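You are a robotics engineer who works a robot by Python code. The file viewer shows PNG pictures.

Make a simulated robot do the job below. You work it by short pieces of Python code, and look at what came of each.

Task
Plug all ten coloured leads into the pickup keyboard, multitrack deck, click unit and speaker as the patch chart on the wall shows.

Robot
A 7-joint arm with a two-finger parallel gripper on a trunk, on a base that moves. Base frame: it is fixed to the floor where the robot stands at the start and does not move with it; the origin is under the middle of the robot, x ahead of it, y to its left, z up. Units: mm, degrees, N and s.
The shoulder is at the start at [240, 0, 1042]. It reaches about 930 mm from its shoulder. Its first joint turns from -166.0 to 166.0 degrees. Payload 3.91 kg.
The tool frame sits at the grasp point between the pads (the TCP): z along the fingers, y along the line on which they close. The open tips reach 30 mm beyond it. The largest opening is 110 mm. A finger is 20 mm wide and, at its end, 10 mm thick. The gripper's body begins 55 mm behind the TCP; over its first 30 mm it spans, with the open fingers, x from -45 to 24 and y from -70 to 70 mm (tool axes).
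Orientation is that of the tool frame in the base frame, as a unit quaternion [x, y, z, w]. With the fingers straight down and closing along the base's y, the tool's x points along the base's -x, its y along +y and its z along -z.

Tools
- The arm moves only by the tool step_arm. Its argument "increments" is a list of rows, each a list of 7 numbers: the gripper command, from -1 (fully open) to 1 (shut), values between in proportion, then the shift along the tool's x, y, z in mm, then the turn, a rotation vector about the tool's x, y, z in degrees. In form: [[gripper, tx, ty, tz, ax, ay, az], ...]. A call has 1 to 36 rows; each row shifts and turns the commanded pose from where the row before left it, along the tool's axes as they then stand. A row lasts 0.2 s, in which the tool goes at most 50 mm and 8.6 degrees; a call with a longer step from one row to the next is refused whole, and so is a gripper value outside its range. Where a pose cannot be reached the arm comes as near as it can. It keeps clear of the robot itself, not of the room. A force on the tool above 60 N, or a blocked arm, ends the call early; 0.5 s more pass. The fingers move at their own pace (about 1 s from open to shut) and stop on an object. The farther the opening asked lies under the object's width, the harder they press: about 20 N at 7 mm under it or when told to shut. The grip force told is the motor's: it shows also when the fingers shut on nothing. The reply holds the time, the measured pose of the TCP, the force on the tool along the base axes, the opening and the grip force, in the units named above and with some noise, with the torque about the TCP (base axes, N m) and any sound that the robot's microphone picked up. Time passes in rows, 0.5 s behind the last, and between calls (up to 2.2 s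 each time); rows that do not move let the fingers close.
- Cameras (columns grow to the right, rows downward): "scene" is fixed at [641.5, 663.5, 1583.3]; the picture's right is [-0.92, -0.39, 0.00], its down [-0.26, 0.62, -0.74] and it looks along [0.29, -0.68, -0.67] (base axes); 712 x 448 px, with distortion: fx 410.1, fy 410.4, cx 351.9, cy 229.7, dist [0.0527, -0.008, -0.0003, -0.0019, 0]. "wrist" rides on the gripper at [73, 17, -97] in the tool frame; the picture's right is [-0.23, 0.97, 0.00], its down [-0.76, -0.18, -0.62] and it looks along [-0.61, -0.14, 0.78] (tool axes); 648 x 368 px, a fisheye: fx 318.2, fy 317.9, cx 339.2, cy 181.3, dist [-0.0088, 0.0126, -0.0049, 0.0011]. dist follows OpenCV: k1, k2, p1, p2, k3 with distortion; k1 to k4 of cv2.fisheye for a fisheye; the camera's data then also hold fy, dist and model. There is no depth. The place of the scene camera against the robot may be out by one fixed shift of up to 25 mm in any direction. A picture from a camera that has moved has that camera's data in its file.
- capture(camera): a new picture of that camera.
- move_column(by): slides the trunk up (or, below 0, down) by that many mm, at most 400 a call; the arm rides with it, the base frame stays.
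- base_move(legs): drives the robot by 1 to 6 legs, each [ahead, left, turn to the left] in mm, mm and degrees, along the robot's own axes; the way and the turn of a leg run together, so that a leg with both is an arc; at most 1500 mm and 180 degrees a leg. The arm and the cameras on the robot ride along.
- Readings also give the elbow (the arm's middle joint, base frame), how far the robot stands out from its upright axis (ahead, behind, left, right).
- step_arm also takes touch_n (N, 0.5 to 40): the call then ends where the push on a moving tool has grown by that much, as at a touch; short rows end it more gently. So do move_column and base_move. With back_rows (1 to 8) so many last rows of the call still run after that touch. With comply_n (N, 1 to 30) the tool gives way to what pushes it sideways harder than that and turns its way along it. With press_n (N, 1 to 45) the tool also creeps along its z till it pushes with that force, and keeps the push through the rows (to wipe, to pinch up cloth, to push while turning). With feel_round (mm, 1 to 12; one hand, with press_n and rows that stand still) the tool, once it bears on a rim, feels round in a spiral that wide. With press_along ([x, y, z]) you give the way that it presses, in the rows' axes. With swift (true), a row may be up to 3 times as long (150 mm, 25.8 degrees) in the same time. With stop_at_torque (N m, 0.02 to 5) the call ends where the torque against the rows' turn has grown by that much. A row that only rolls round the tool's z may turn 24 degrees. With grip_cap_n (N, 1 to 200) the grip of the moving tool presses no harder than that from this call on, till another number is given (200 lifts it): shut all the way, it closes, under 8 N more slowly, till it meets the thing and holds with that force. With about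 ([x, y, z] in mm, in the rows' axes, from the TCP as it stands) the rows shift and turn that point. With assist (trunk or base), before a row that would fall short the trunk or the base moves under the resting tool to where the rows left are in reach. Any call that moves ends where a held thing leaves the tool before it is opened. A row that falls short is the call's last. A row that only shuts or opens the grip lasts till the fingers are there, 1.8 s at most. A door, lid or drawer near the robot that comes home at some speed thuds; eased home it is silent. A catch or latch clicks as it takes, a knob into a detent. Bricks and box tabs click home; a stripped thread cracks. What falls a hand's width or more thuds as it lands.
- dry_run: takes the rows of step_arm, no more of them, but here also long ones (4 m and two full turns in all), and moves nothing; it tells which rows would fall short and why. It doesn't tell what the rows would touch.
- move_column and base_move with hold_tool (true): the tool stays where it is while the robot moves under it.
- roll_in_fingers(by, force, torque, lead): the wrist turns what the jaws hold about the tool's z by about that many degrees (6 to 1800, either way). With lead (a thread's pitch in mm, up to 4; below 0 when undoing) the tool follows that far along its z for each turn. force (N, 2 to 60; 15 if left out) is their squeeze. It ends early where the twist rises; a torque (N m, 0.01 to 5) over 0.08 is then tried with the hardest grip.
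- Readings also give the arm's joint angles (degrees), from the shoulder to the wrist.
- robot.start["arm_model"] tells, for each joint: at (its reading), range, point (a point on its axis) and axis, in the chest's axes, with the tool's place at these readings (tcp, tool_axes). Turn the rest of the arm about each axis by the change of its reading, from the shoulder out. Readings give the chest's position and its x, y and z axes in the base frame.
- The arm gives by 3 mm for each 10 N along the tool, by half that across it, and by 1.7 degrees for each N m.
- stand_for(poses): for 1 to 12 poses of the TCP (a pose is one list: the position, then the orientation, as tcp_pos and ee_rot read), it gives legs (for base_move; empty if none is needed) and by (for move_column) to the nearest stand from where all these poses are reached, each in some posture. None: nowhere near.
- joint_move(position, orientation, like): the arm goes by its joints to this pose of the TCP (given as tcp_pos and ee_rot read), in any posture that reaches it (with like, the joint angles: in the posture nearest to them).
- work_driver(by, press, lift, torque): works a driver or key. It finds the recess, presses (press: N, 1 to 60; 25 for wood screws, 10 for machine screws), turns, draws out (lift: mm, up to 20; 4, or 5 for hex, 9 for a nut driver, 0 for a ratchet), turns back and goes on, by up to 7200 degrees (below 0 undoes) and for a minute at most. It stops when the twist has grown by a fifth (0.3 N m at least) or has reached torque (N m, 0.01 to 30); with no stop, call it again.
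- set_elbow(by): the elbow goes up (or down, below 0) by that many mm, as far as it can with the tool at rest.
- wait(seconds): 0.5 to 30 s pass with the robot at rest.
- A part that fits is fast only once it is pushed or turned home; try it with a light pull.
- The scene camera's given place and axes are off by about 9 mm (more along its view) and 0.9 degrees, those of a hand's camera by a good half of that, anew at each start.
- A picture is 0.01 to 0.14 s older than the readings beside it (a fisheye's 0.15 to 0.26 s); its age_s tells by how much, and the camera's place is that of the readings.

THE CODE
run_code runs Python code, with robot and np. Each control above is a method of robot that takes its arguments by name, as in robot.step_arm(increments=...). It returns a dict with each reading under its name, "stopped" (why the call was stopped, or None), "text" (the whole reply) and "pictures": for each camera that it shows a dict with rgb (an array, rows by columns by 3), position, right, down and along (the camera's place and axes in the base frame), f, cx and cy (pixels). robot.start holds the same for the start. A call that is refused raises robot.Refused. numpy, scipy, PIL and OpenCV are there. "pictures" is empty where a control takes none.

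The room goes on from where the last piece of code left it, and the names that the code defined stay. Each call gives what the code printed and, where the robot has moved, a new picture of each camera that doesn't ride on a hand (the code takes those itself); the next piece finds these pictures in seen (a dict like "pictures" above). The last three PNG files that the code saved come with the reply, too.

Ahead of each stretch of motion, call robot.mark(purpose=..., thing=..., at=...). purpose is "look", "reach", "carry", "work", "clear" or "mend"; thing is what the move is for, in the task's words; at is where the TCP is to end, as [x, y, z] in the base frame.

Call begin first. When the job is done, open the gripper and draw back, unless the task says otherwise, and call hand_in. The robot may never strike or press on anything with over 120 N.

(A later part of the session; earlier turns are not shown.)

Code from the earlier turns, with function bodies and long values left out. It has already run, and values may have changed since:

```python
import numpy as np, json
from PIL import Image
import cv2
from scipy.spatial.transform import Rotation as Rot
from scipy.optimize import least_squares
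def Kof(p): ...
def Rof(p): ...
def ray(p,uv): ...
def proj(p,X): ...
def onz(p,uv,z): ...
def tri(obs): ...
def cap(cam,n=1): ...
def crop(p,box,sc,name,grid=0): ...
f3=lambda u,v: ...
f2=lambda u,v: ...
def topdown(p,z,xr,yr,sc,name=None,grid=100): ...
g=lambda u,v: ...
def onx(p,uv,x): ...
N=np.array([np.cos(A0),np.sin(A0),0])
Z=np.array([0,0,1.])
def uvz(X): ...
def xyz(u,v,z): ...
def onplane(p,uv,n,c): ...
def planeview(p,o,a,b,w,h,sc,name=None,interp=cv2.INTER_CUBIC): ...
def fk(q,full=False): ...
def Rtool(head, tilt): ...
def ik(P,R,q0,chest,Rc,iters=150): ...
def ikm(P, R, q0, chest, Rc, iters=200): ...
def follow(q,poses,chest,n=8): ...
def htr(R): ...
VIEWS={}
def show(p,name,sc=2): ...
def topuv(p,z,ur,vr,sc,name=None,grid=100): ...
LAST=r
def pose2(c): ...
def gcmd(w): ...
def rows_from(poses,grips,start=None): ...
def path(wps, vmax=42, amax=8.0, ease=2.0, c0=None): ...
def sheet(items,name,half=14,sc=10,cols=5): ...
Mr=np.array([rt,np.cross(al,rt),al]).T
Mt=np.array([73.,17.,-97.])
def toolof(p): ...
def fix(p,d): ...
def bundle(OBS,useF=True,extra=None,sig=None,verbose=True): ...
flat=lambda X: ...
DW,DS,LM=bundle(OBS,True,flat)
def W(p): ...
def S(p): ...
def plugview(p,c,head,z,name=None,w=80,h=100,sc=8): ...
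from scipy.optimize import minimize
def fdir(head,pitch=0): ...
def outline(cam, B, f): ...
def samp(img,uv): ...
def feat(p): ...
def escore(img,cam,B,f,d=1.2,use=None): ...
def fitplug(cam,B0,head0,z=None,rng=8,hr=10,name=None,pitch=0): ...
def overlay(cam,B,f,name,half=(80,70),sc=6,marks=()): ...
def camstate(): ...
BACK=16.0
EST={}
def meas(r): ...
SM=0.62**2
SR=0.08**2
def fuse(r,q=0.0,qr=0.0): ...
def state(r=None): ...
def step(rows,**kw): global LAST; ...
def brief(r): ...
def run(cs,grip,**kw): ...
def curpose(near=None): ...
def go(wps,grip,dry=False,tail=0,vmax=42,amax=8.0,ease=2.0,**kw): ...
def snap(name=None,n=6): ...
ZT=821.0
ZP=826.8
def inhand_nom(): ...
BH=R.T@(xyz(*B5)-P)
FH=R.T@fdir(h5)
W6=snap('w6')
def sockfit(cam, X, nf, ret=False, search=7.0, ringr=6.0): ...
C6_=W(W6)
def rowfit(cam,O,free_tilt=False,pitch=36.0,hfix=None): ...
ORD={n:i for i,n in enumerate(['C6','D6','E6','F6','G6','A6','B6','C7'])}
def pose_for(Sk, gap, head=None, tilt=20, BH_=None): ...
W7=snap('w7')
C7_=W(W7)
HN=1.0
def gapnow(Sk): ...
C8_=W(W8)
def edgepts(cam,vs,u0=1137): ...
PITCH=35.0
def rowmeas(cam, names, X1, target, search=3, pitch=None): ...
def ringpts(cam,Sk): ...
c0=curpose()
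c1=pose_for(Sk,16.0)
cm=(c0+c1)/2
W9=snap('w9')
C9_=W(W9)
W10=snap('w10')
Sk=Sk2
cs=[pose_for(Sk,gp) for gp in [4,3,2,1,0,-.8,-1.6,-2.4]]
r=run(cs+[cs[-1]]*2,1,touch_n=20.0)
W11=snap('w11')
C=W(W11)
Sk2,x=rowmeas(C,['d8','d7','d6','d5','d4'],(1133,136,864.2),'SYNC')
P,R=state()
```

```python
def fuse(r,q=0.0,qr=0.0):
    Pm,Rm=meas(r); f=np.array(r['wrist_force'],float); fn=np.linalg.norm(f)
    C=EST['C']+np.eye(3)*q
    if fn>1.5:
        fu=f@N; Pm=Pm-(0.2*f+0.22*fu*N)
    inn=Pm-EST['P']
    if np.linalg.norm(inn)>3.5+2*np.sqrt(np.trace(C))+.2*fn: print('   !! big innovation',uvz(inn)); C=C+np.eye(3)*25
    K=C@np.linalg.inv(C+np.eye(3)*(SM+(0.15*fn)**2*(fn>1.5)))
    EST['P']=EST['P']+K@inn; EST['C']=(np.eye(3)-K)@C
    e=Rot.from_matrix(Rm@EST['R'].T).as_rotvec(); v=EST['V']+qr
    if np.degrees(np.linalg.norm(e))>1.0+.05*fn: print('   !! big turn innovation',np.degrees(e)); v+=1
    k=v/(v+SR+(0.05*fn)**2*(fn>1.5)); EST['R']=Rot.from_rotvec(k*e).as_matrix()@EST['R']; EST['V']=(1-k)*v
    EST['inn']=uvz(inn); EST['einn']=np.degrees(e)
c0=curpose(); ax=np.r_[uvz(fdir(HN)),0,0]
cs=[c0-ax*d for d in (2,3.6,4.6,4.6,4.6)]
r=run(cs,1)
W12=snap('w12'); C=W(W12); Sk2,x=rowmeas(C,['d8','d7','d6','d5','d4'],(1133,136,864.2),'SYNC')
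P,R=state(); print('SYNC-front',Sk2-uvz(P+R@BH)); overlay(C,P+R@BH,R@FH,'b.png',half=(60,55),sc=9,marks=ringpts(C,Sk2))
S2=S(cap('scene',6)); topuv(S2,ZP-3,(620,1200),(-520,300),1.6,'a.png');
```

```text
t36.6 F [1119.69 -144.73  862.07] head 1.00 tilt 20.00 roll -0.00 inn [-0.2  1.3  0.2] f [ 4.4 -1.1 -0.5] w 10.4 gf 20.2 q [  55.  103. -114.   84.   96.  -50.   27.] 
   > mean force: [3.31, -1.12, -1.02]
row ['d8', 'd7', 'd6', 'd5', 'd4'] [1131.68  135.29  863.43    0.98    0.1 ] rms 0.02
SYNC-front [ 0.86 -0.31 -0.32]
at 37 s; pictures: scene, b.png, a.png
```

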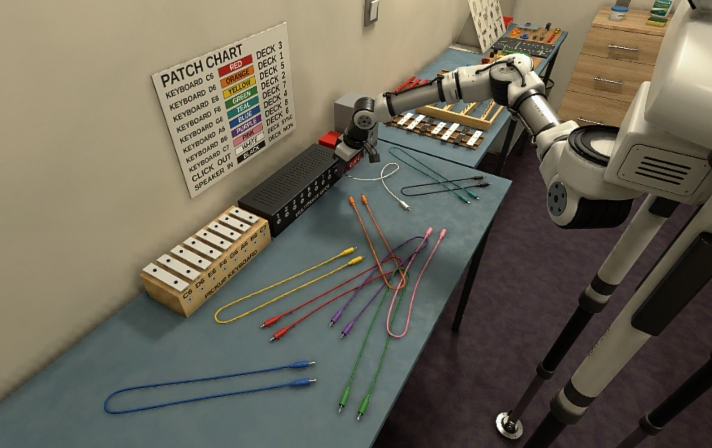

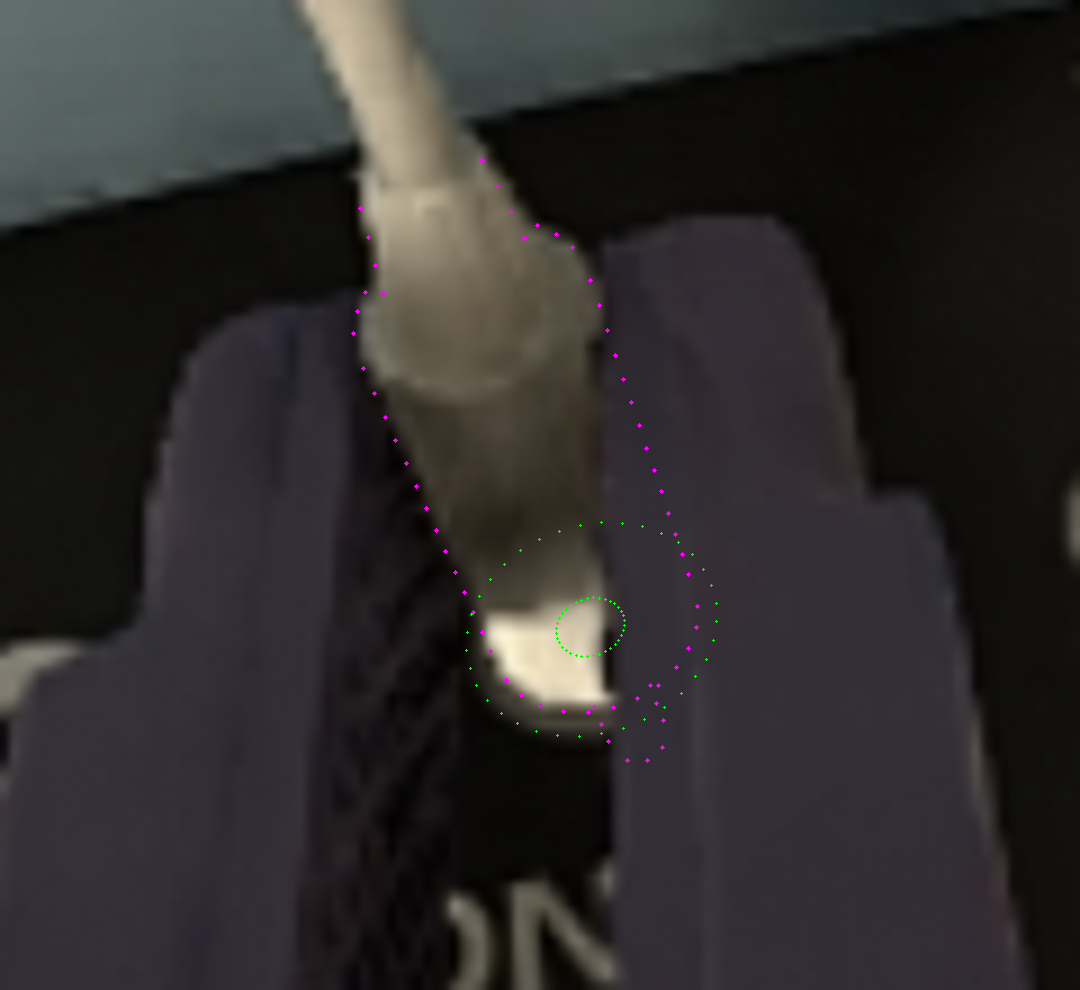

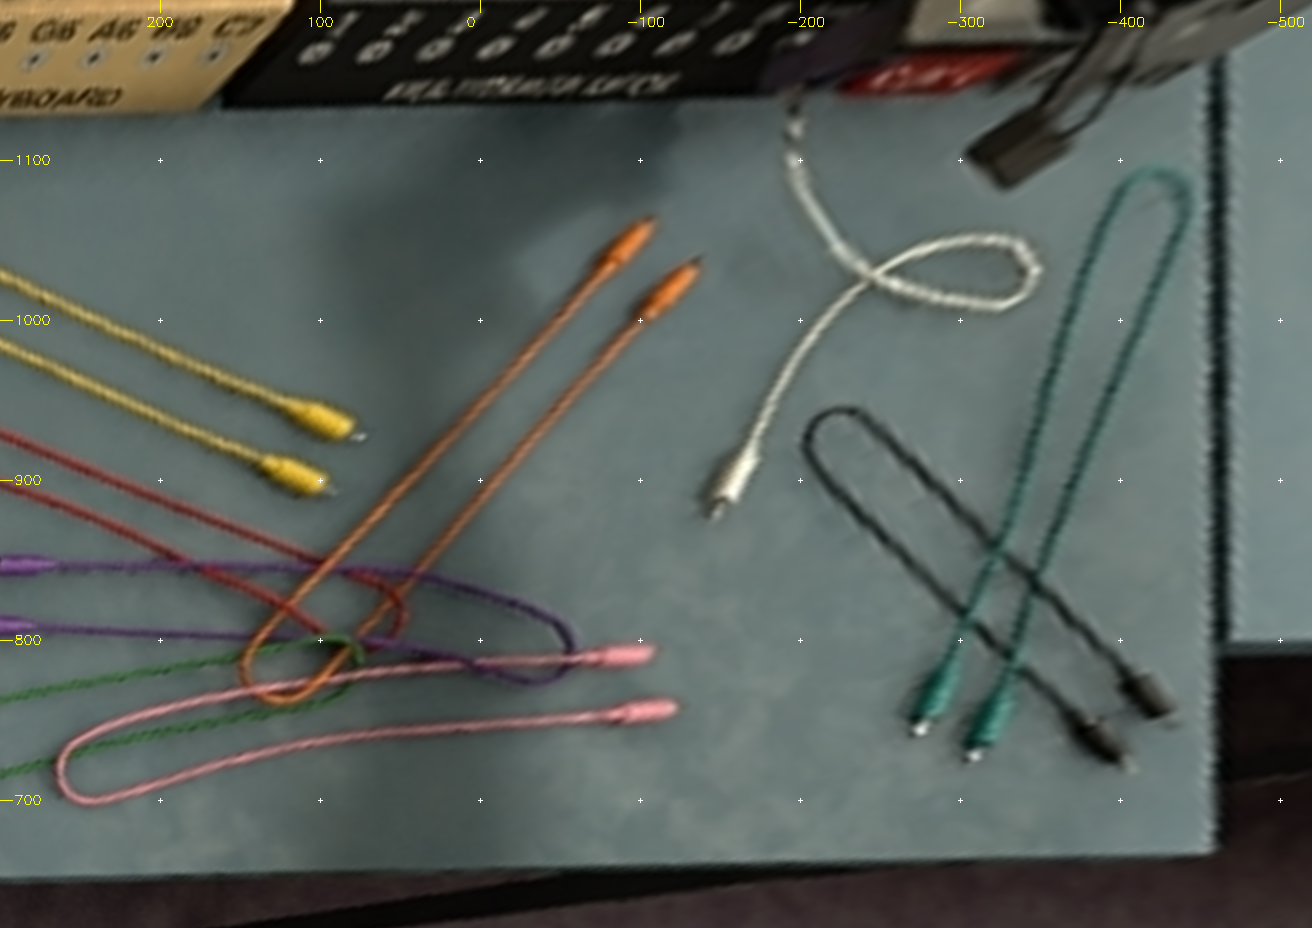

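```python
def deckframe(x):
    d=-np.cross(Z,fdir(x[3]))+Z*np.radians(x[4]); d/=np.linalg.norm(d); n=fdir(x[3]); up=np.cross(d,n); return xyz(*x[:3]),d,n,up
for nm in ['w6','w7','w8','w9','w10','w12']:
    C=W(VIEWS[nm]); Sk_,x=rowmeas(C,['d8','d7','d6','d5','d4','d3'],(1133,136,864.2),'SYNC'); o,d,n,up=deckframe(x)
    for t,s0 in (('OUT',401),('IN',513)):
        px,q0,q1=sockfit(C,o+d*s0,n,search=6); X=onplane(C,px,n,o@n); print('   ',nm,t,round(q1,2),'s %.2f dz %.2f'%((X-o)@d,(X-o)@up))
B,h=fitplug(S2,(887,-149),152,rng=6)
print(fitplug(S2,(887,-149),152,rng=6,name='a.png'))
```

```text
row ['d8', 'd7', 'd6', 'd5', 'd4', 'd3'] [1133.95  135.05  864.83    0.97   -0.07] rms 0.01
    w6 OUT 0.98 s 397.31 dz -0.00
    w6 IN 0.97 s 507.09 dz -0.04
row ['d8', 'd7', 'd6', 'd5', 'd4'] [1134.19  135.68  863.56    1.05    0.14] rms 0.02
    w7 OUT 0.98 s 397.33 dz -0.03
    w7 IN 0.96 s 507.09 dz -0.04
row ['d8', 'd7', 'd6', 'd5', 'd4'] [1132.6   136.57  864.17    1.17    0.12] rms 0.02
    w8 OUT 0.98 s 397.60 dz 0.00
    w8 IN 0.97 s 507.75 dz 0.07
row ['d8', 'd7', 'd6', 'd5', 'd4'] [1132.57  135.57  863.67    1.12    0.15] rms 0.01
    w9 OUT 0.98 s 397.37 dz -0.01
    w9 IN 0.97 s 507.15 dz -0.01
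row ['d8', 'd7', 'd6', 'd5', 'd4'] [1133.93  135.45  863.77    0.97    0.09] rms 0.03
    w10 OUT 0.98 s 397.19 dz -0.06
    w10 IN 0.97 s 506.80 dz -0.06
row ['d8', 'd7', 'd6', 'd5', 'd4'] [1131.68  135.29  863.43    0.98    0.1 ] rms 0.02
    w12 OUT 0.98 s 397.08 dz -0.04
    w12 IN 0.97 s 506.61 dz -0.05
plug front [ 890.15 -149.33  826.8 ] head 147.6 score 4.88
plug front [ 890.15 -149.33  826.8 ] head 147.6 score 4.88
(array([ 890.15, -149.33,  826.8 ]), np.float64(147.55535400791985))
at 37 s; pictures: a.png
```

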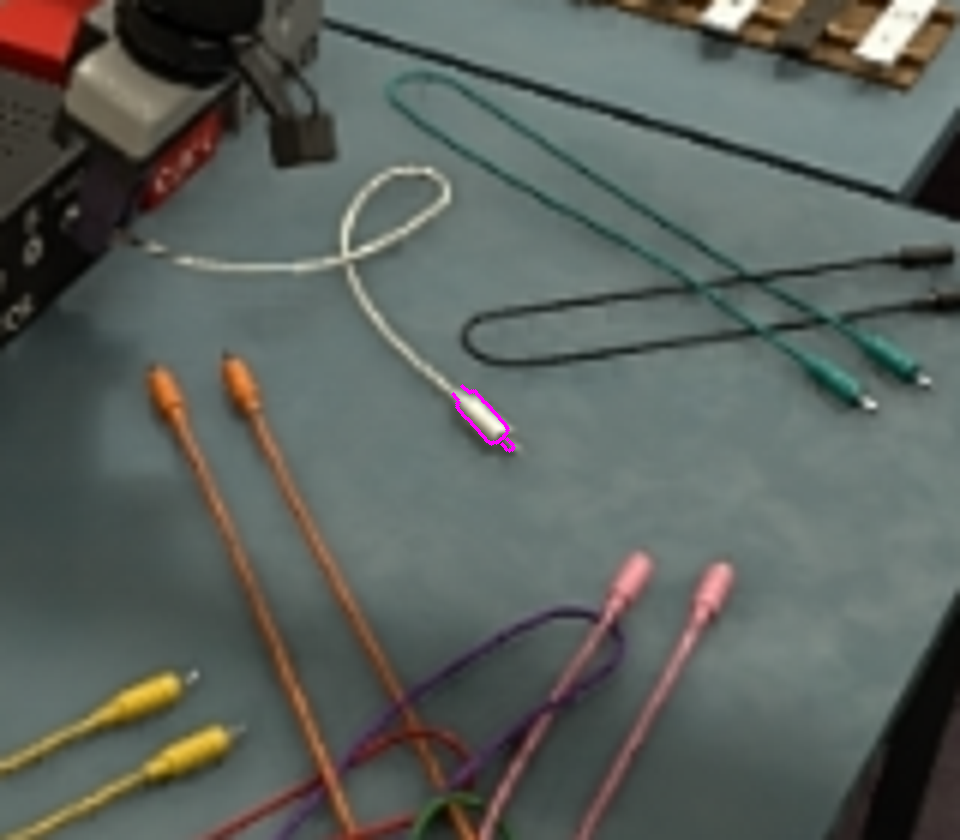

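```python
GO=gcmd(26); ZG=824.3
SPOS={n:35.0*ORD[n] for n in ['d1','d2','d3','d4','d5','d6','d7','d8','SYNC','MON']}; SPOS.update(OUT=397.4,IN=507.3)
SPOS.update({n:-58.0-35*(7-ORD[n]) for n in ['C6','D6','E6','F6','G6','A6','B6','C7']})
ROW0=np.array([1133.7,135.5,864.2]); HN=1.0
def sock(n): return uvz(xyz(*ROW0)-np.cross(Z,fdir(HN))*SPOS[n])
def grasp_pose(B,h,dz=0,tilt=20):
    F=np.array(B)-BACK*uvz(fdir(h)); zg=ZG+10*(np.sin(np.radians(tilt))-np.sin(np.radians(20)))
    return np.r_[F[:2],zg+dz,h,tilt]
def release(thing,fwd=1.2):
    c0=curpose(); ax=np.r_[uvz(fdir(HN)),0,0]
    robot.mark(purpose='clear',thing=thing,at=list(pose2(c0+[-6,0,25,0,0])[0]))
    c=c0+ax*fwd; rows=rows_from([pose2(c)],[1])+[[GO,0,0,0,0,0,0]]
    r=step(rows); brief(r); return r
def to_plug(thing,B,h,via=None,tilt=20,dz=27,dry=False,zhi=905,lift=True,grip=None):
    c0=curpose(); gp=grasp_pose(B,h,dz,tilt); wps=[]
    if lift: wps.append(c0+[-5,0,24,0,0])
    if via is None:
        m=(c0+gp)/2; m[2]=zhi; via=[m]
    wps+=list(via)+[gp]
    ok=go(wps,GO,dry=True)
    if dry or not ok: return None
    robot.mark(purpose='reach',thing=thing,at=list(pose2(grasp_pose(B,h,0,tilt))[0]))
    go(wps,GO if grip is None else grip,tail=1)
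    p=snap(); show(p,'a.png'); return fitplug(W(p),B,h,rng=8,hr=10,name='b.png')
release('white lead')
B,h=to_plug('white lead',(888,-148,ZP),148)
```

```text
t37.5 F [1120.6  -144.62  861.99] head 0.99 tilt 20.03 roll 0.01 inn [-0.9  0.6 -0.6] f [-0.6 -0.1  0.5] w 25.6 gf 0.0 q [  55.  103. -114.   84.   96.  -50.   27.] 
22 rows; dry: every row is in reach
t42.5 F [ 901.82 -156.4   850.55] head 148.13 tilt 19.99 roll 0.00 inn [ 0.4  0.1 -1.1] f [ 0.4 -0.   0. ] w 25.6 gf 0.0 q [  72.   92. -102.   96.  107.  -90. -126.] 
plug front [ 886.7  -148.54  826.8 ] head 152.3 score 4.98
at 43 s; pictures: scene, a.png, b.png
```

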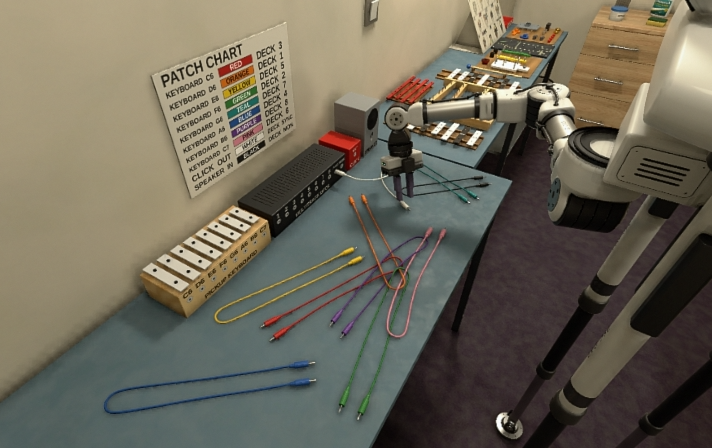

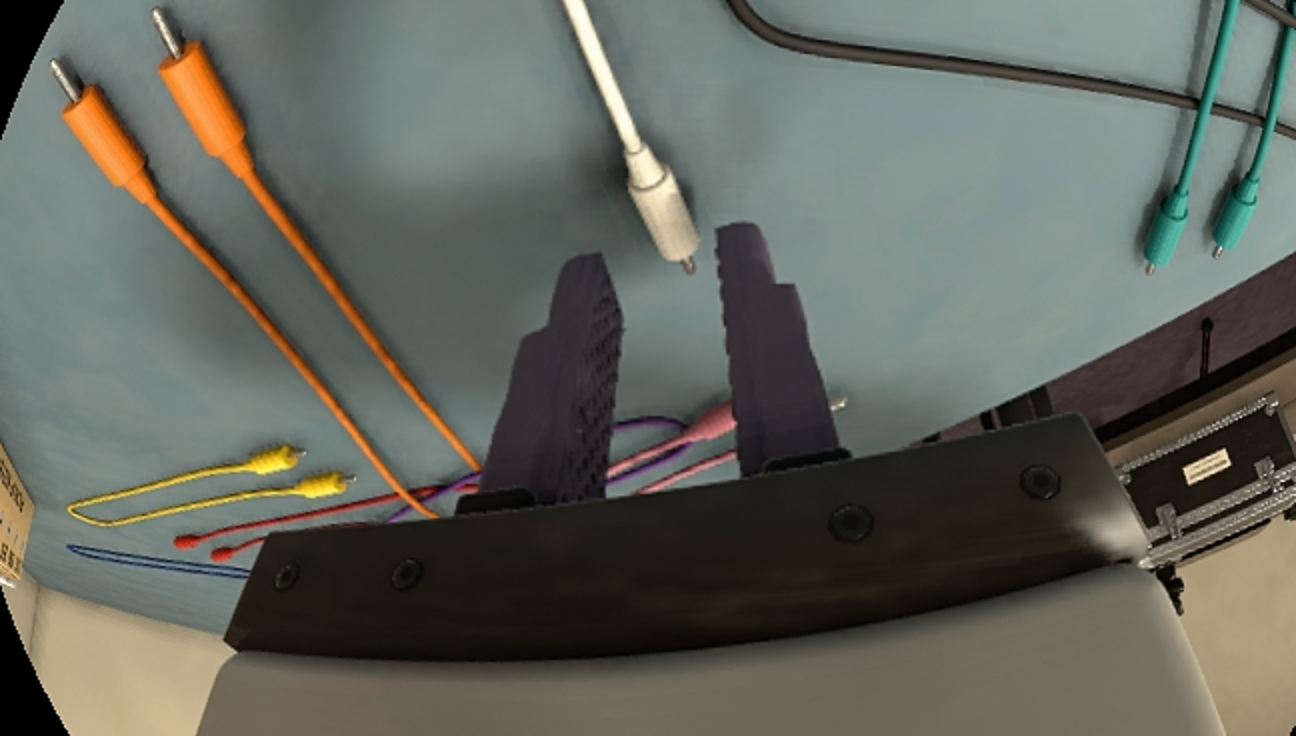

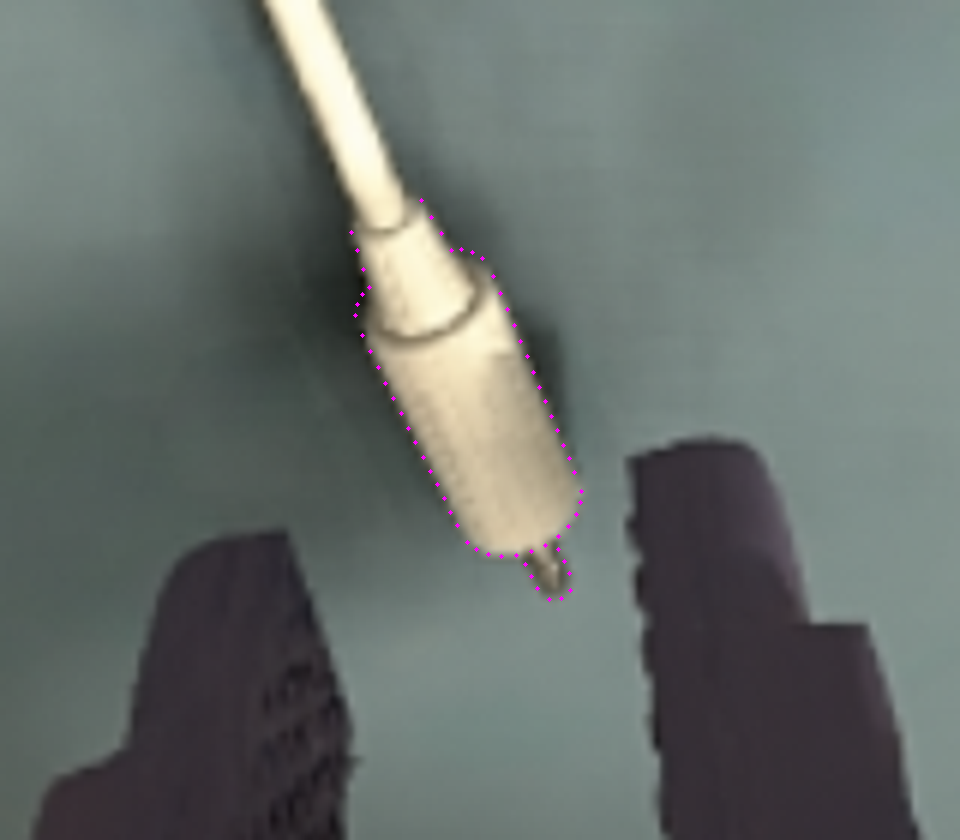

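```python
RB=5.55; ZP=826.6
def handcam(p):
    q=dict(p); q.pop('raw',None); q.update(position=Mt,right=Mr[:,0],down=Mr[:,1],along=Mr[:,2]); return fix(q,DW)
def hand_model(x,tilt,hz):
    th=np.radians(tilt); f0=np.array([-np.cos(th),0,np.sin(th)]); up=np.array([-np.sin(th),0,-np.cos(th)]); y=np.array([0,1.,0])
    G=np.array([0,0,30.])+hz*up+x[1]*y-2.5*f0
    f=f0+np.radians(x[2])*up+np.radians(x[3])*y; f/=np.linalg.norm(f)
    return G+(x[0]+2.5)*f,f
def inhand(p,tilt=20,hz=None,x0=None,name=None,free=(0,1,2,3)):
    hz=2.3-10*(np.sin(np.radians(tilt))-np.sin(np.radians(20))) if hz is None else hz
    hc=handcam(p); img=feat(p); w=max(p.get('width',10.4),10.4)/2+.2
    e0,e1=proj(hc,np.array([[10,w,30],[10,w,-10.]]))
    def use(uv,tag): 
        lim=e0[0]+(uv[:,1]-e0[1])*(e1[0]-e0[0])/(e1[1]-e0[1])
        return ((uv[:,0]<lim-2.5)|(uv[:,1]<e0[1]-2))&(tag!=2)&(tag!=5)
    x0=np.array([16.,0,0,0]) if x0 is None else np.array(x0,float); free=list(free)
    def mk(y): x=x0.copy(); x[free]=y; return x
    def sc(y,d,m):
        x=mk(y); b,f=hand_model(x,tilt,hz); uv,n,tag=outline(hc,b,f)
        e=np.sqrt(np.linalg.norm(samp(img,uv+d*n)-samp(img,uv-d*n),axis=1)+4); wt=np.where(tag>=3,2.,1.)*m
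        return (e*wt).sum()/wt.sum()-0.002*(x[2]**2)-0.02*x[3]**2-0.1*x[1]**2
    out=[]
    for a in (-3,-1.5,0,1.5,3):
        y=x0[free].copy(); y[0]+=a
        for d in (1.5,0.8):
            b,f=hand_model(mk(y),tilt,hz); uv,n,tag=outline(hc,b,f); m=use(uv,tag)
            y=minimize(lambda y:-sc(y,d,m),y,method='Nelder-Mead',options=dict(initial_simplex=y+np.vstack([np.zeros(len(y)),np.diag(np.array([.6,.3,1.5,1])[free])]),xatol=.02,fatol=1e-4)).x
        out.append((sc(y,.8,m),mk(y)))
    out.sort(key=lambda o:-o[0]); x=out[0][1]; b,f=hand_model(x,tilt,hz)
    print('in hand: ahead %.2f side %.2f pitch %.1f yaw %.1f score %.2f'%(*x,out[0][0]))
    if name: overlay(hc,b,f,name,half=(50,45),sc=9)
    return x,b,f
for nm in ['w5','w6','w7','w9','w10','w12']:
    x,b,f=inhand(VIEWS[nm]); print(nm,b)
def grab(B,h,tilt=20):
    global BH,FH,XH,TILT
    c0=curpose(); gp=grasp_pose(B,h,0,tilt); cs=[]
    zs=list(np.arange(c0[2]-4.5,gp[2]+4.5,-4.8))+[gp[2]+d for d in (3.5,2,1,0,-1,-2,-3,-4)]
    for i,z in enumerate(zs):
        c=c0+(gp-c0)*min(1,(i+1)/3); c[2]=z; cs.append(c)
    r=run(cs,GO,touch_n=2.0); dz=curpose()[2]-gp[2]
    if not r['stopped'] or abs(dz)>2.0:
        print('!! odd touch',dz); show(snap(),'a.png'); return False
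    r=step([[1,0,0,0,0,0,0]]); brief(r); TILT=tilt
    p=snap('held'); XH,BH,FH=inhand(p,tilt,name='b.png'); return 9<r['width']<12
print(grab(B,h))
```

```text
in hand: ahead 15.32 side -0.24 pitch 1.0 yaw -0.6 score 5.68
w5 [-15.29  -0.43  32.79]
in hand: ahead 16.15 side -0.35 pitch 0.2 yaw -0.1 score 6.02
w6 [-15.99  -0.37  33.31]
in hand: ahead 16.16 side -0.35 pitch 0.1 yaw -0.1 score 5.91
w7 [-15.98  -0.4   33.33]
in hand: ahead 16.11 side -0.40 pitch -0.7 yaw -0.6 score 5.61
w9 [-15.84  -0.6   33.57]
in hand: ahead 15.14 side -0.16 pitch 2.0 yaw -0.5 score 6.20
w10 [-15.22  -0.3   32.43]
in hand: ahead 15.06 side -0.17 pitch 2.2 yaw -0.5 score 6.40
w12 [-15.16  -0.31  32.34]
t45.4 F [ 900.57 -155.95  823.41] head 152.21 tilt 20.01 roll -0.06 inn [-0.7 -0.   0. ] f [-0.1  0.1 -0.3] w 25.6 gf 0.1 q [  71.   90. -104.   95.  104.  -89. -130.] STOP
   > stopped in row 12: the force on the tool changed by as much as was asked; the commanded pose now lies on the row's line, as far along as the tool got
t46.1 F [ 900.45 -155.94  823.41] head 152.18 tilt 20.01 roll -0.09 inn [-0.4 -0.  -0. ] f [ 0.1 -0.7 -0.5] w 10.7 gf 19.5 q [  71.   90. -104.   95.  104.  -89. -130.] 
   > mean force: [-0.31, -0.24, -0.04]
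in hand: ahead 16.00 side -0.23 pitch 0.7 yaw -0.5 score 5.23
True
at 46 s; pictures: scene, b.png
```

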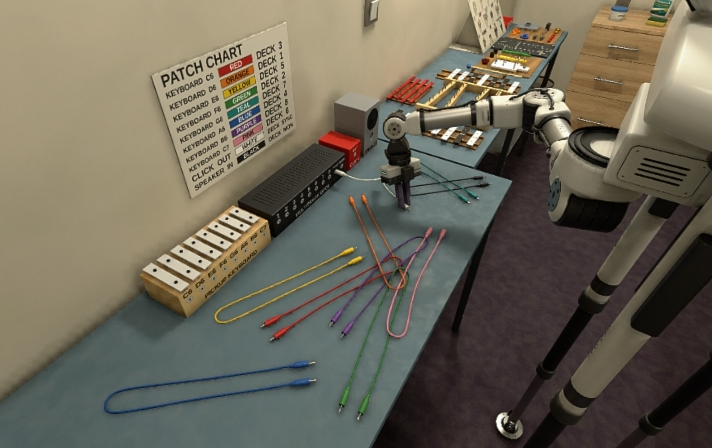

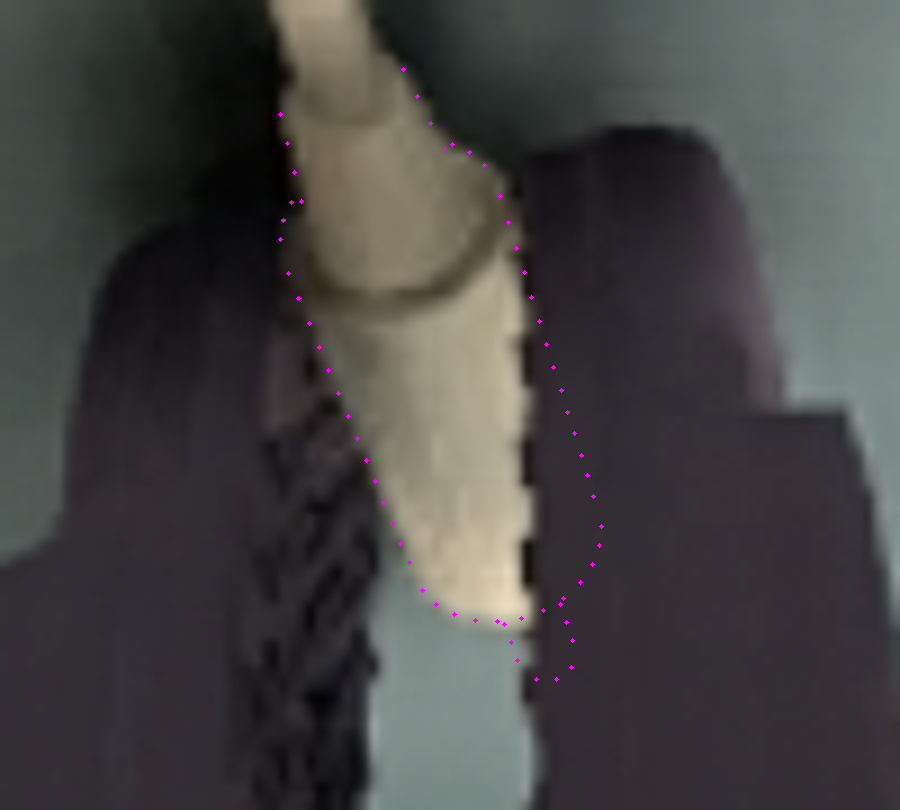

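```python
HZ=2.0; YH=-0.25
def set_hand(p,tilt,name=None):
    global BH,FH,XH
    hz=HZ-10*(np.sin(np.radians(tilt))-np.sin(np.radians(20)))
    xa,_,_=inhand(p,tilt)
    x,_,_=inhand(p,tilt,free=(0,1),name=name)
    XH=np.array([x[0],YH,0,0]); BH,FH=hand_model(XH,tilt,hz); return xa
PLUGGED={'SYNC':'white'}; FV=[]; LABELS={}
def hidden(p,px):
    # True where the fingers or the gripper's body cover this pixel
    u,v=px; w=p.get('width',10)/2; hc=handcam(p)
    if v>(269-(u-130)*0.145)-14 and 95<u<590: return True
    for sg in (-1,1):
        pts=np.array([[x,sg*y,z] for x in (-10,10) for y,z in ((w,30),(w+10,30),(w+16,5),(w+18,-45),(w,-45))])
        hull=cv2.convexHull(proj(hc,pts).astype(np.float32))
        if cv2.pointPolygonTest(hull,(float(u),float(v)),True)>-9: return True
    return False
def face_obs(p,cam,search=4):
    O=[]
    for n in SPOS:
        if n in PLUGGED: continue
        X=xyz(*sock(n)); px=proj(cam,X)
        if not(10<px[0]<638 and 10<px[1]<358) or hidden(p,px) or np.linalg.norm(X-cam['position'])>330: continue
        px,q0,q1=sockfit(cam,X,fdir(HN),search=search)
        if q1>0.93: O.append((n,X,px,0.08))
    return O
def measure(p,target,search=4,verbose=True):
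    cam=W(p); O=face_obs(p,cam,search); S0_=xyz(*sock(target))
    if LABELS: O+=label_obs(p,cam)
    def tf(x,X): return S0_+x[:3]+Rot.from_rotvec(np.radians(x[3:])).apply(X-S0_)
    while True:
        X=np.array([o[1] for o in O]); U=np.array([o[2] for o in O]); sg=np.array([o[3] for o in O])[:,None]
        f=lambda x:np.r_[((proj(cam,tf(x,X))-U)/sg).ravel(),x[:3]/2.0,x[3:]/0.15]
        sol=least_squares(f,np.zeros(6),loss='soft_l1',f_scale=2); e=np.linalg.norm(sol.fun[:-6].reshape(-1,2),axis=1)
        if e.max()>6 and len(O)>3: print('  drop',O[e.argmax()][0],round(e.max(),1)); O.pop(e.argmax())
        else: break
    sd=np.sqrt(np.diag(np.linalg.inv(sol.jac.T@sol.jac)))
    x=sol.x; Sk=uvz(S0_+x[:3])
    if verbose: print('face',' '.join('%s:%.1f'%(o[0],k) for o,k in zip(O,e)),'| shift',uvz(x[:3]),'turn',uvz(x[3:]),'sd',sd[:3])
    Rd=Rot.from_rotvec(np.radians(x[3:])).as_matrix()
    cm=dict(cam); cm.pop('raw'); cm['position']=S0_+Rd.T@(cam['position']-S0_-x[:3]); cm['right'],cm['down'],cm['along']=(Rd.T@Rof(cam)).T
    p['mapcam']=cm
    return Sk,sd
def to_socket(thing,n,via=None,gap=22,dry=False,zhi=905,first=None):
    global SKT
    c0=curpose(); Sk=sock(n); e=pose_for(Sk,gap,tilt=TILT); b=pose_for(Sk,gap+22,tilt=TILT); b[2]+=5
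    a=c0+[0,0,30,0,0] if first is None else np.array(first,float)
    if via is None:
        m=(c0+b)/2; m[2]=zhi; via=[m]
    if first is None:
        a[:2]+=0.08*(np.array(via[0][:2])-c0[:2]); a[3]+=0.08*(via[0][3]-c0[3])
    b[3]+=0.06*(via[-1][3]-b[3])
    wps=[a]+list(via)+[b,e]
    ok=go(wps,1,dry=True)
    if dry or not ok: return None
    robot.mark(purpose='carry',thing=thing,at=list(pose2(e)[0]))
    go(wps,1,tail=1)
    return aim(n)
def aim(n):
    global SKT
    p=snap(); FV.append(p); p['plugged']=dict(PLUGGED); show(p,'a.png'); set_hand(p,TILT)
    SKT,sd=measure(p,n); P,R=state(); print(n,'- tip',SKT-uvz(P+R@BH+14*R@FH))
    overlay(W(p),P+R@BH,R@FH,'b.png',half=(55,55),sc=7,marks=ringpts(W(p),SKT)); return SKT
to_socket('white lead','OUT',via=[(985,-215,900,70,20)])
```

```text
21 rows; dry: every row is in reach
t50.7 F [1101.96 -262.83  861.52] head 1.07 tilt 20.02 roll -0.09 inn [-0.9 -0.9 -0.2] f [-0.4  0.1 -0.4] w 11.2 gf 20.3 q [  64.   99. -111.   76.  101.  -52.    9.] 
in hand: ahead 17.21 side -0.37 pitch 2.2 yaw -0.8 score 6.41
in hand: ahead 18.51 side -0.55 pitch 0.0 yaw 0.0 score 5.95
face d7:0.4 d8:0.5 MON:0.6 IN:0.2 | shift [ 3.7   0.05 -1.28] turn [-0.33 -0.02 -0.67] sd [0.06 0.06 0.04]
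OUT - tip [ 9.87  0.68 -0.61]
at 51 s; pictures: scene, a.png, b.png
```

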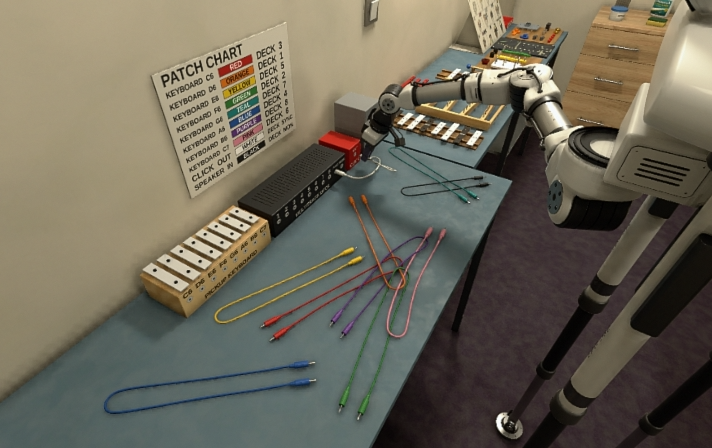

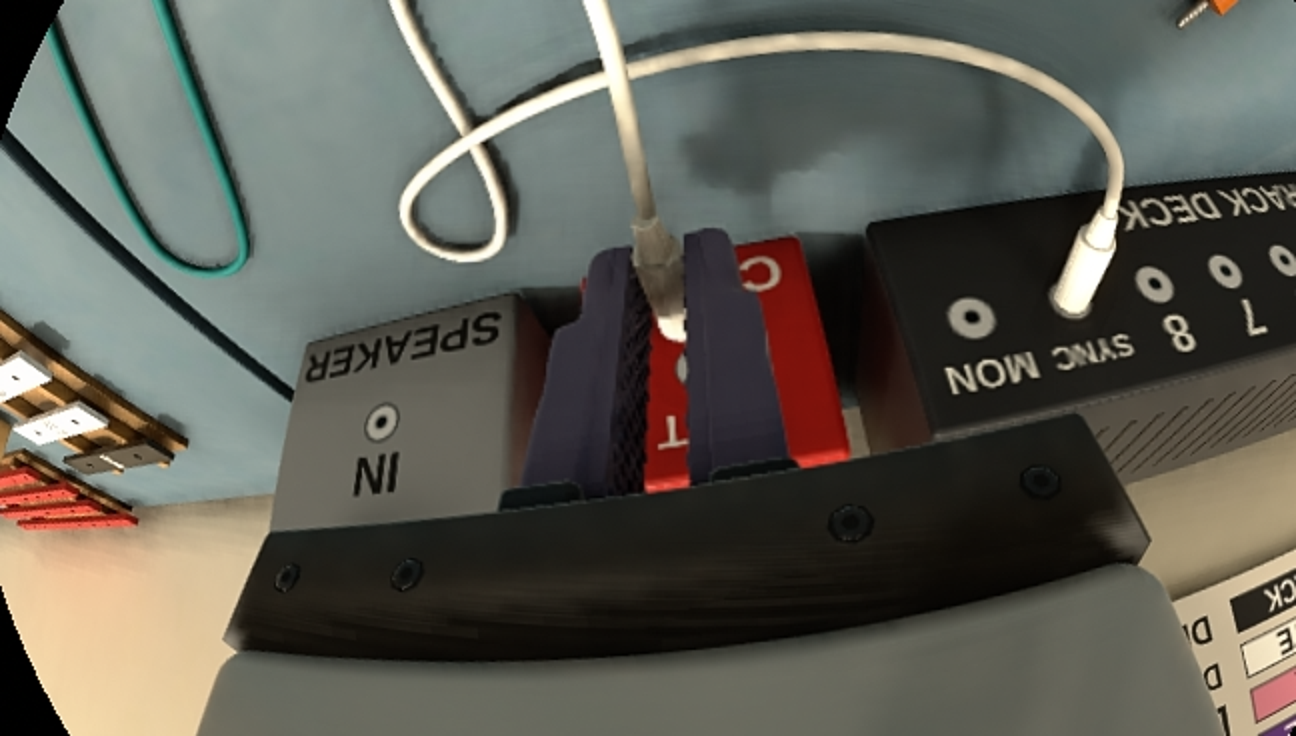

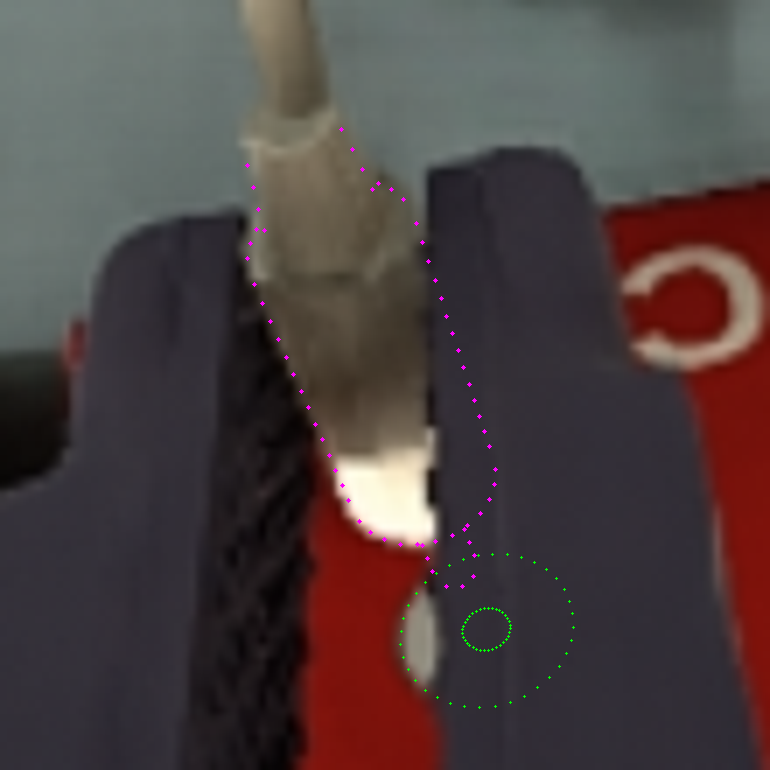

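```python
p=FV[-1]; C=W(p); print(EST['einn'],LAST['ee_rot'],htr(camstate()[1]),htr(Rot.from_quat(LAST['ee_rot']).as_matrix()))
def edgepts(cam,vs,u0=1140,half=7):
    out=[]
    for v in vs:
        us=np.arange(u0-half,u0+half,.1); acc=0
        for dv in (-4,-2,0,2,4):
            X=np.array([xyz(u,v+dv,ZT) for u in us]); acc=acc+samp(cam['rgb'].astype(np.float32),proj(cam,X))[:,2]
        gr=np.gradient(cv2.GaussianBlur(acc[None],(0,0),3)[0]); out.append(us[gr[5:-5].argmin()+5])
    return np.array(out)
print('now',edgepts(C,[-70,-90,-110,-170,-190,-235,-340,-360,-380,-400],1143))
print('w7',edgepts(W(W7),[10,-20,-50,-80,-110,-240,-260,-280,-340,-360,-380,-400],1141))
print('w6',edgepts(W(W6),[40,10,-20,-50,-80,-110,-240,-260,-280,-340,-360,-380,-400],1141))
for n,X,px,_ in face_obs(p,C): print(n,px,'on z',uvz(onz(C,px,864.2)),'map',sock(n))
a=np.cross(fdir(HN),Z)
planeview(C,xyz(1138,-40,900),a,-Z,400,100,3.4,'a.png');
print(inhand(p,name='b.png'))
crop(p,(490,80,600,200),8,'c.png')
```

```text
[-0.12 -0.01  0.09] [0.063, 0.983, -0.012, 0.173] (np.float64(1.0617495252985285), np.float64(20.079643637093536), np.float64(-0.14066048763628677)) (np.float64(1.117822209694854), np.float64(19.969385371064025), np.float64(-0.10275467175015478))
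now [1141.2 1141.4 1141.6 1142.5 1142.7 1143.4 1144.3 1144.6 1144.8 1145. ]
w7 [1136.7 1137.4 1138.1 1138.9 1139.2 1142.2 1142.5 1143.2 1144.  1144.6 1144.8 1145.1]
w6 [1136.6 1137.1 1137.3 1137.8 1138.4 1139.  1140.9 1141.1 1141.8 1142.6 1142.4 1142.5 1142.8]
d7 [612.38 134.89] on z [1139.35  -78.66  864.2 ] map [1137.37  -74.47  864.2 ]
d8 [577.01 141.35] on z [1139.82 -112.53  864.2 ] map [1137.98 -109.46  864.2 ]
MON [485.54 158.08] on z [1140.94 -180.58  864.2 ] map [1139.2  -179.45  864.2 ]
IN [190.17 210.62] on z [1143.85 -370.81  864.2 ] map [1142.55 -371.72  864.2 ]
in hand: ahead 17.21 side -0.37 pitch 2.2 yaw -0.8 score 6.41
(array([17.21, -0.37,  2.16, -0.8 ]), array([-17.2 ,  -0.64,  33.02]), array([-0.95, -0.01,  0.31]))
at 51 s; pictures: a.png, b.png, c.png
```

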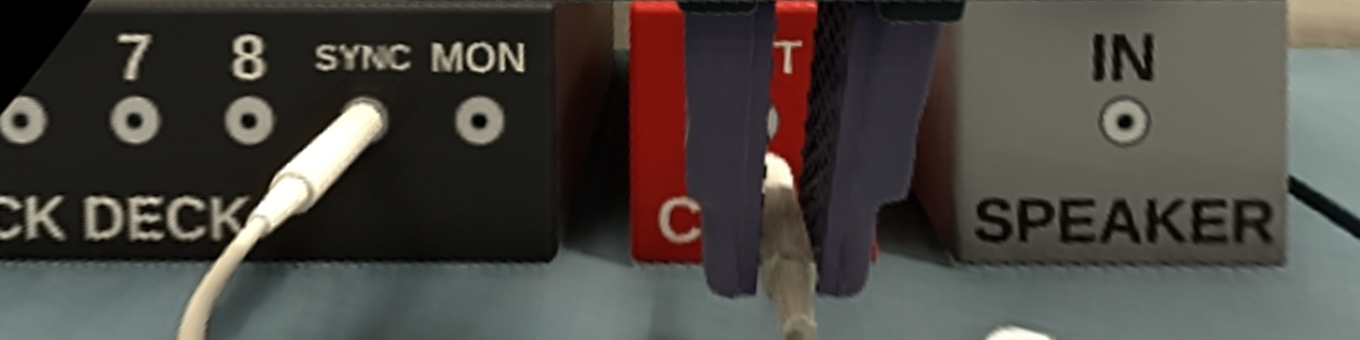

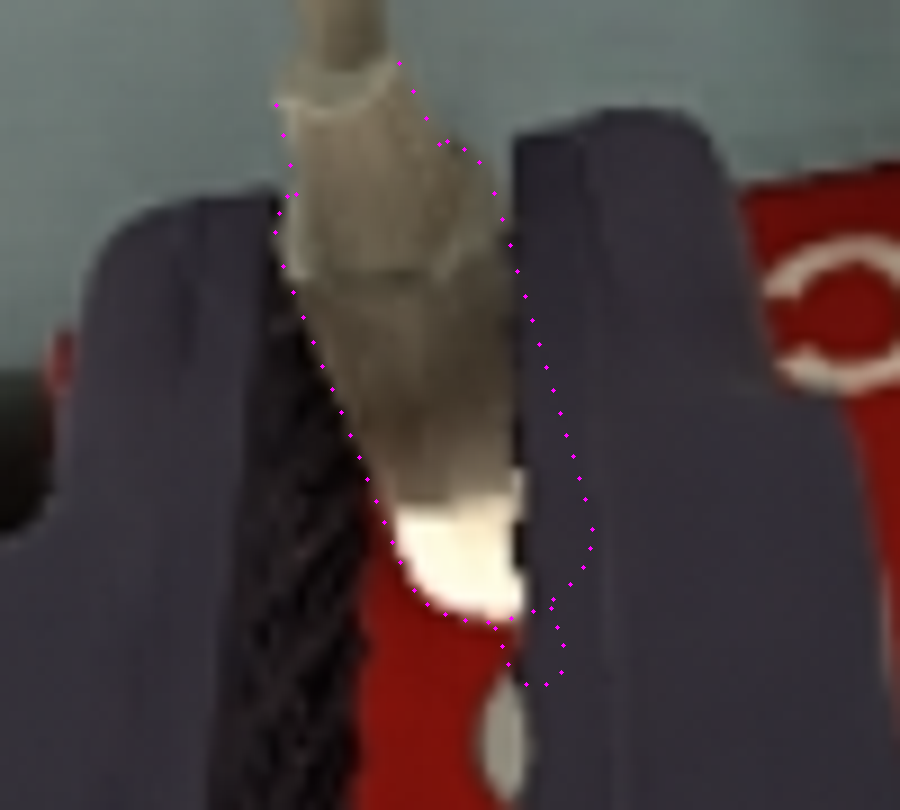

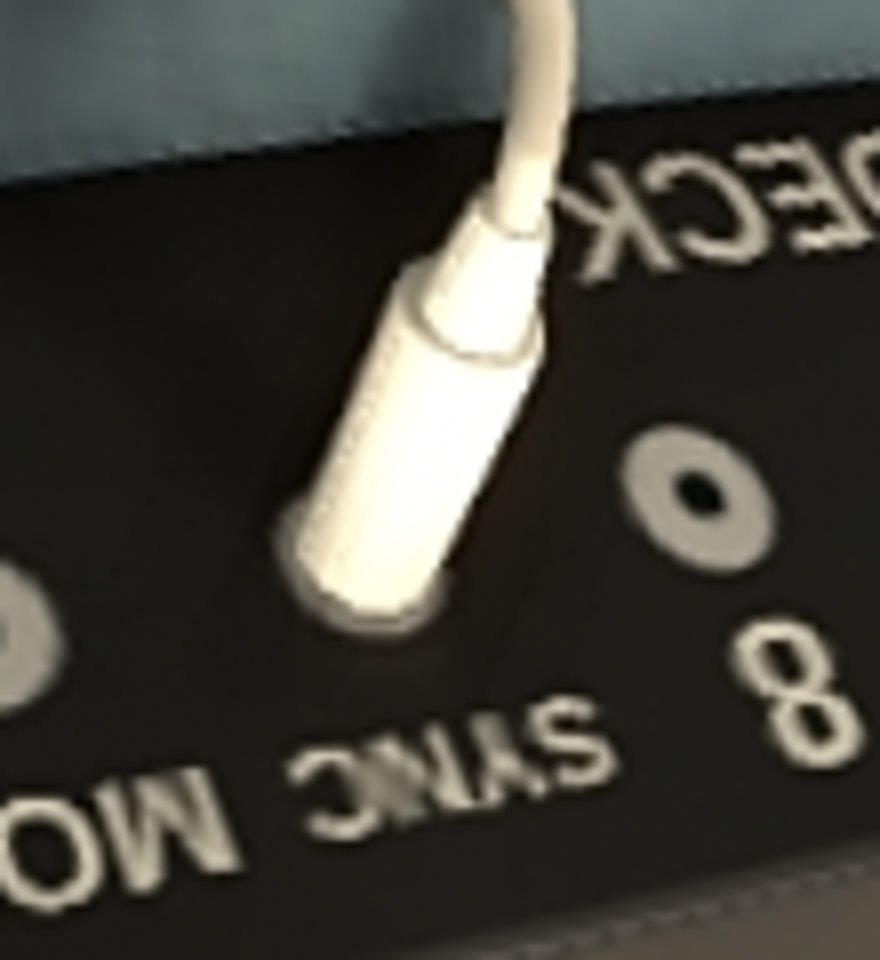

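```python
p=snap(); print(measure(p,'OUT')[0])
def rest(t=0.5):
    global LAST
    LAST=robot.wait(seconds=t); fuse(LAST,0.01,1e-5); brief(LAST)
rest()
aim('OUT')
```

```text
face d7:0.4 d8:0.5 MON:0.6 IN:0.2 | shift [ 3.7   0.05 -1.28] turn [-0.33 -0.02 -0.67] sd [0.06 0.06 0.04]
[1144.33 -261.79  862.92]
t51.2 F [1101.93 -262.67  861.23] head 1.10 tilt 20.06 roll -0.06 inn [-0.1  0.3 -0.7] f [ 0.3  0.1 -0.5] w 11.2 gf 20.1 q [  64.   99. -111.   76.  101.  -52.    9.] 
   > mean force: [0.55, -0.33, -0.08]
in hand: ahead 17.31 side -0.36 pitch 2.9 yaw -0.2 score 6.42
in hand: ahead 18.16 side -0.63 pitch 0.0 yaw 0.0 score 6.12
face d7:0.3 d8:0.3 MON:0.4 IN:0.1 | shift [-0.77  0.01 -0.29] turn [-0.03 -0.   -0.05] sd [0.05 0.06 0.04]
OUT - tip [5.78 0.47 0.64]
at 51 s; pictures: scene, a.png, b.png
```

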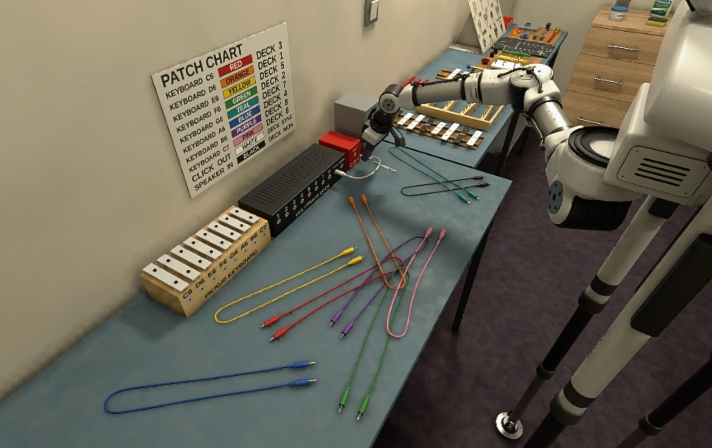

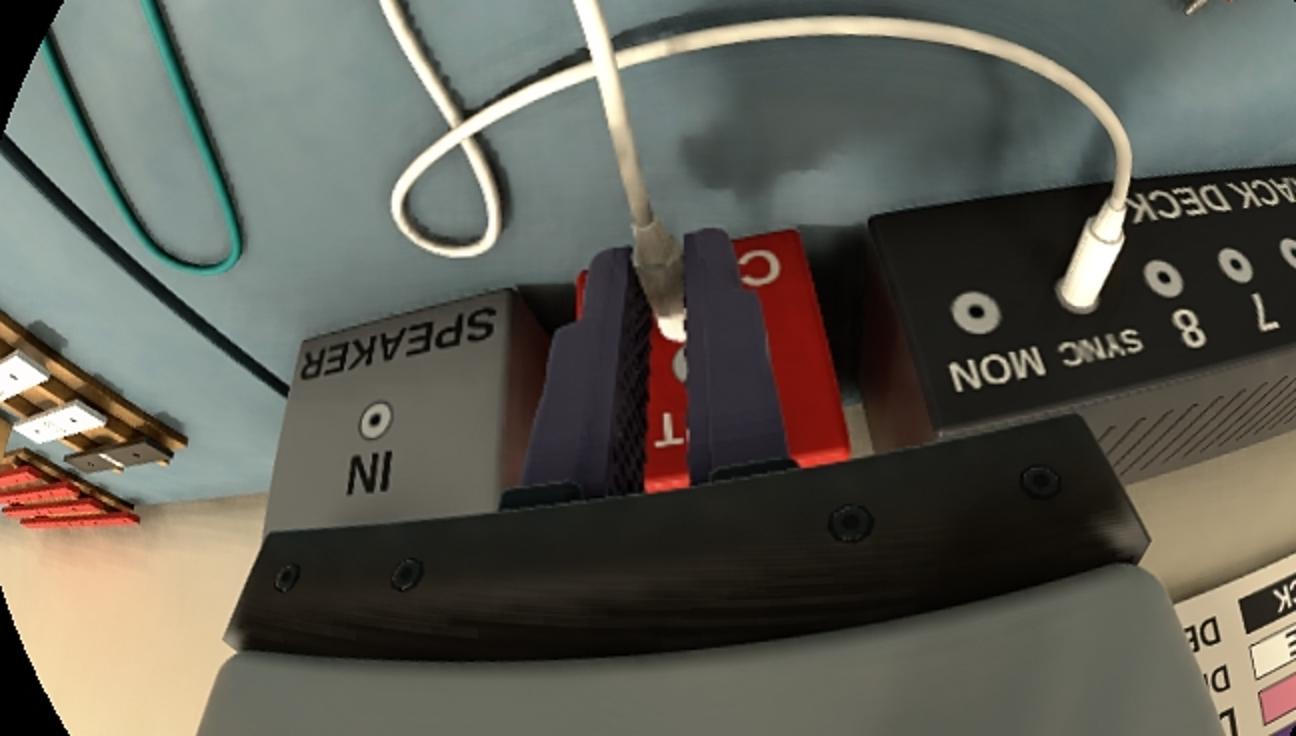

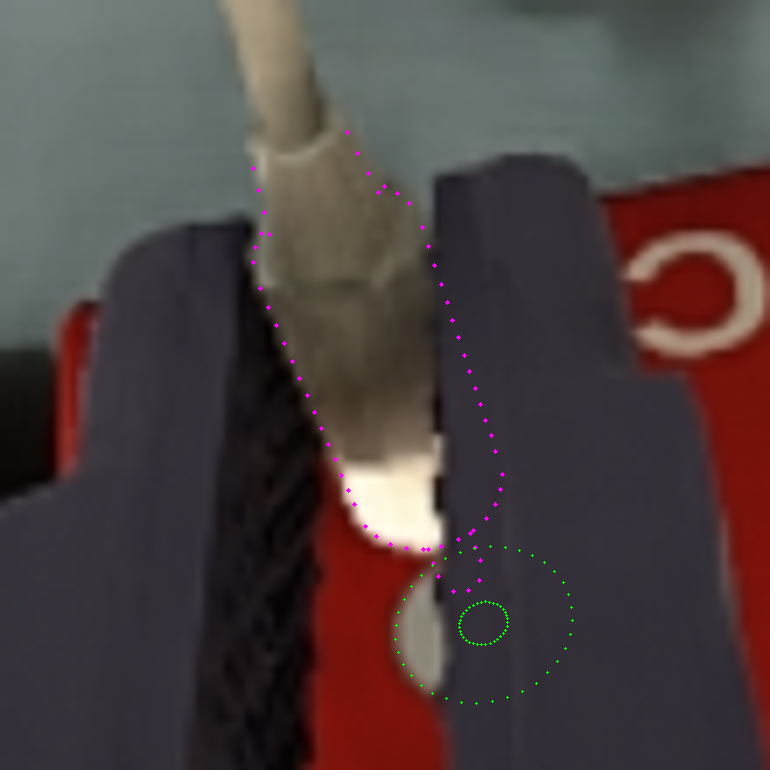

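```python
def cmp(ps,name,box=(305,95,355,180),sc=10):
    ims=[]
    for p in ps:
        im=np.array(Image.fromarray(p['rgb']).crop(box).resize(((box[2]-box[0])*sc,(box[3]-box[1])*sc),Image.BICUBIC)).astype(float)
        im=(np.clip(im/np.percentile(im,97),0,1)**.7*255).astype(np.uint8).copy()
        for y in range(100,box[3],10): cv2.line(im,(0,int((y-box[1]+.5)*sc)),(im.shape[1],int((y-box[1]+.5)*sc)),(255,255,0),1); cv2.putText(im,str(y),(2,int((y-box[1]+.5)*sc)-2),0,.4,(255,255,0),1)
        ims.append(im)
    Image.fromarray(np.hstack(ims)).save(name)
cmp([VIEWS['w9'],VIEWS['held'],FV[-1]],'a.png')
```

```text
at 51 s; pictures: a.png
```

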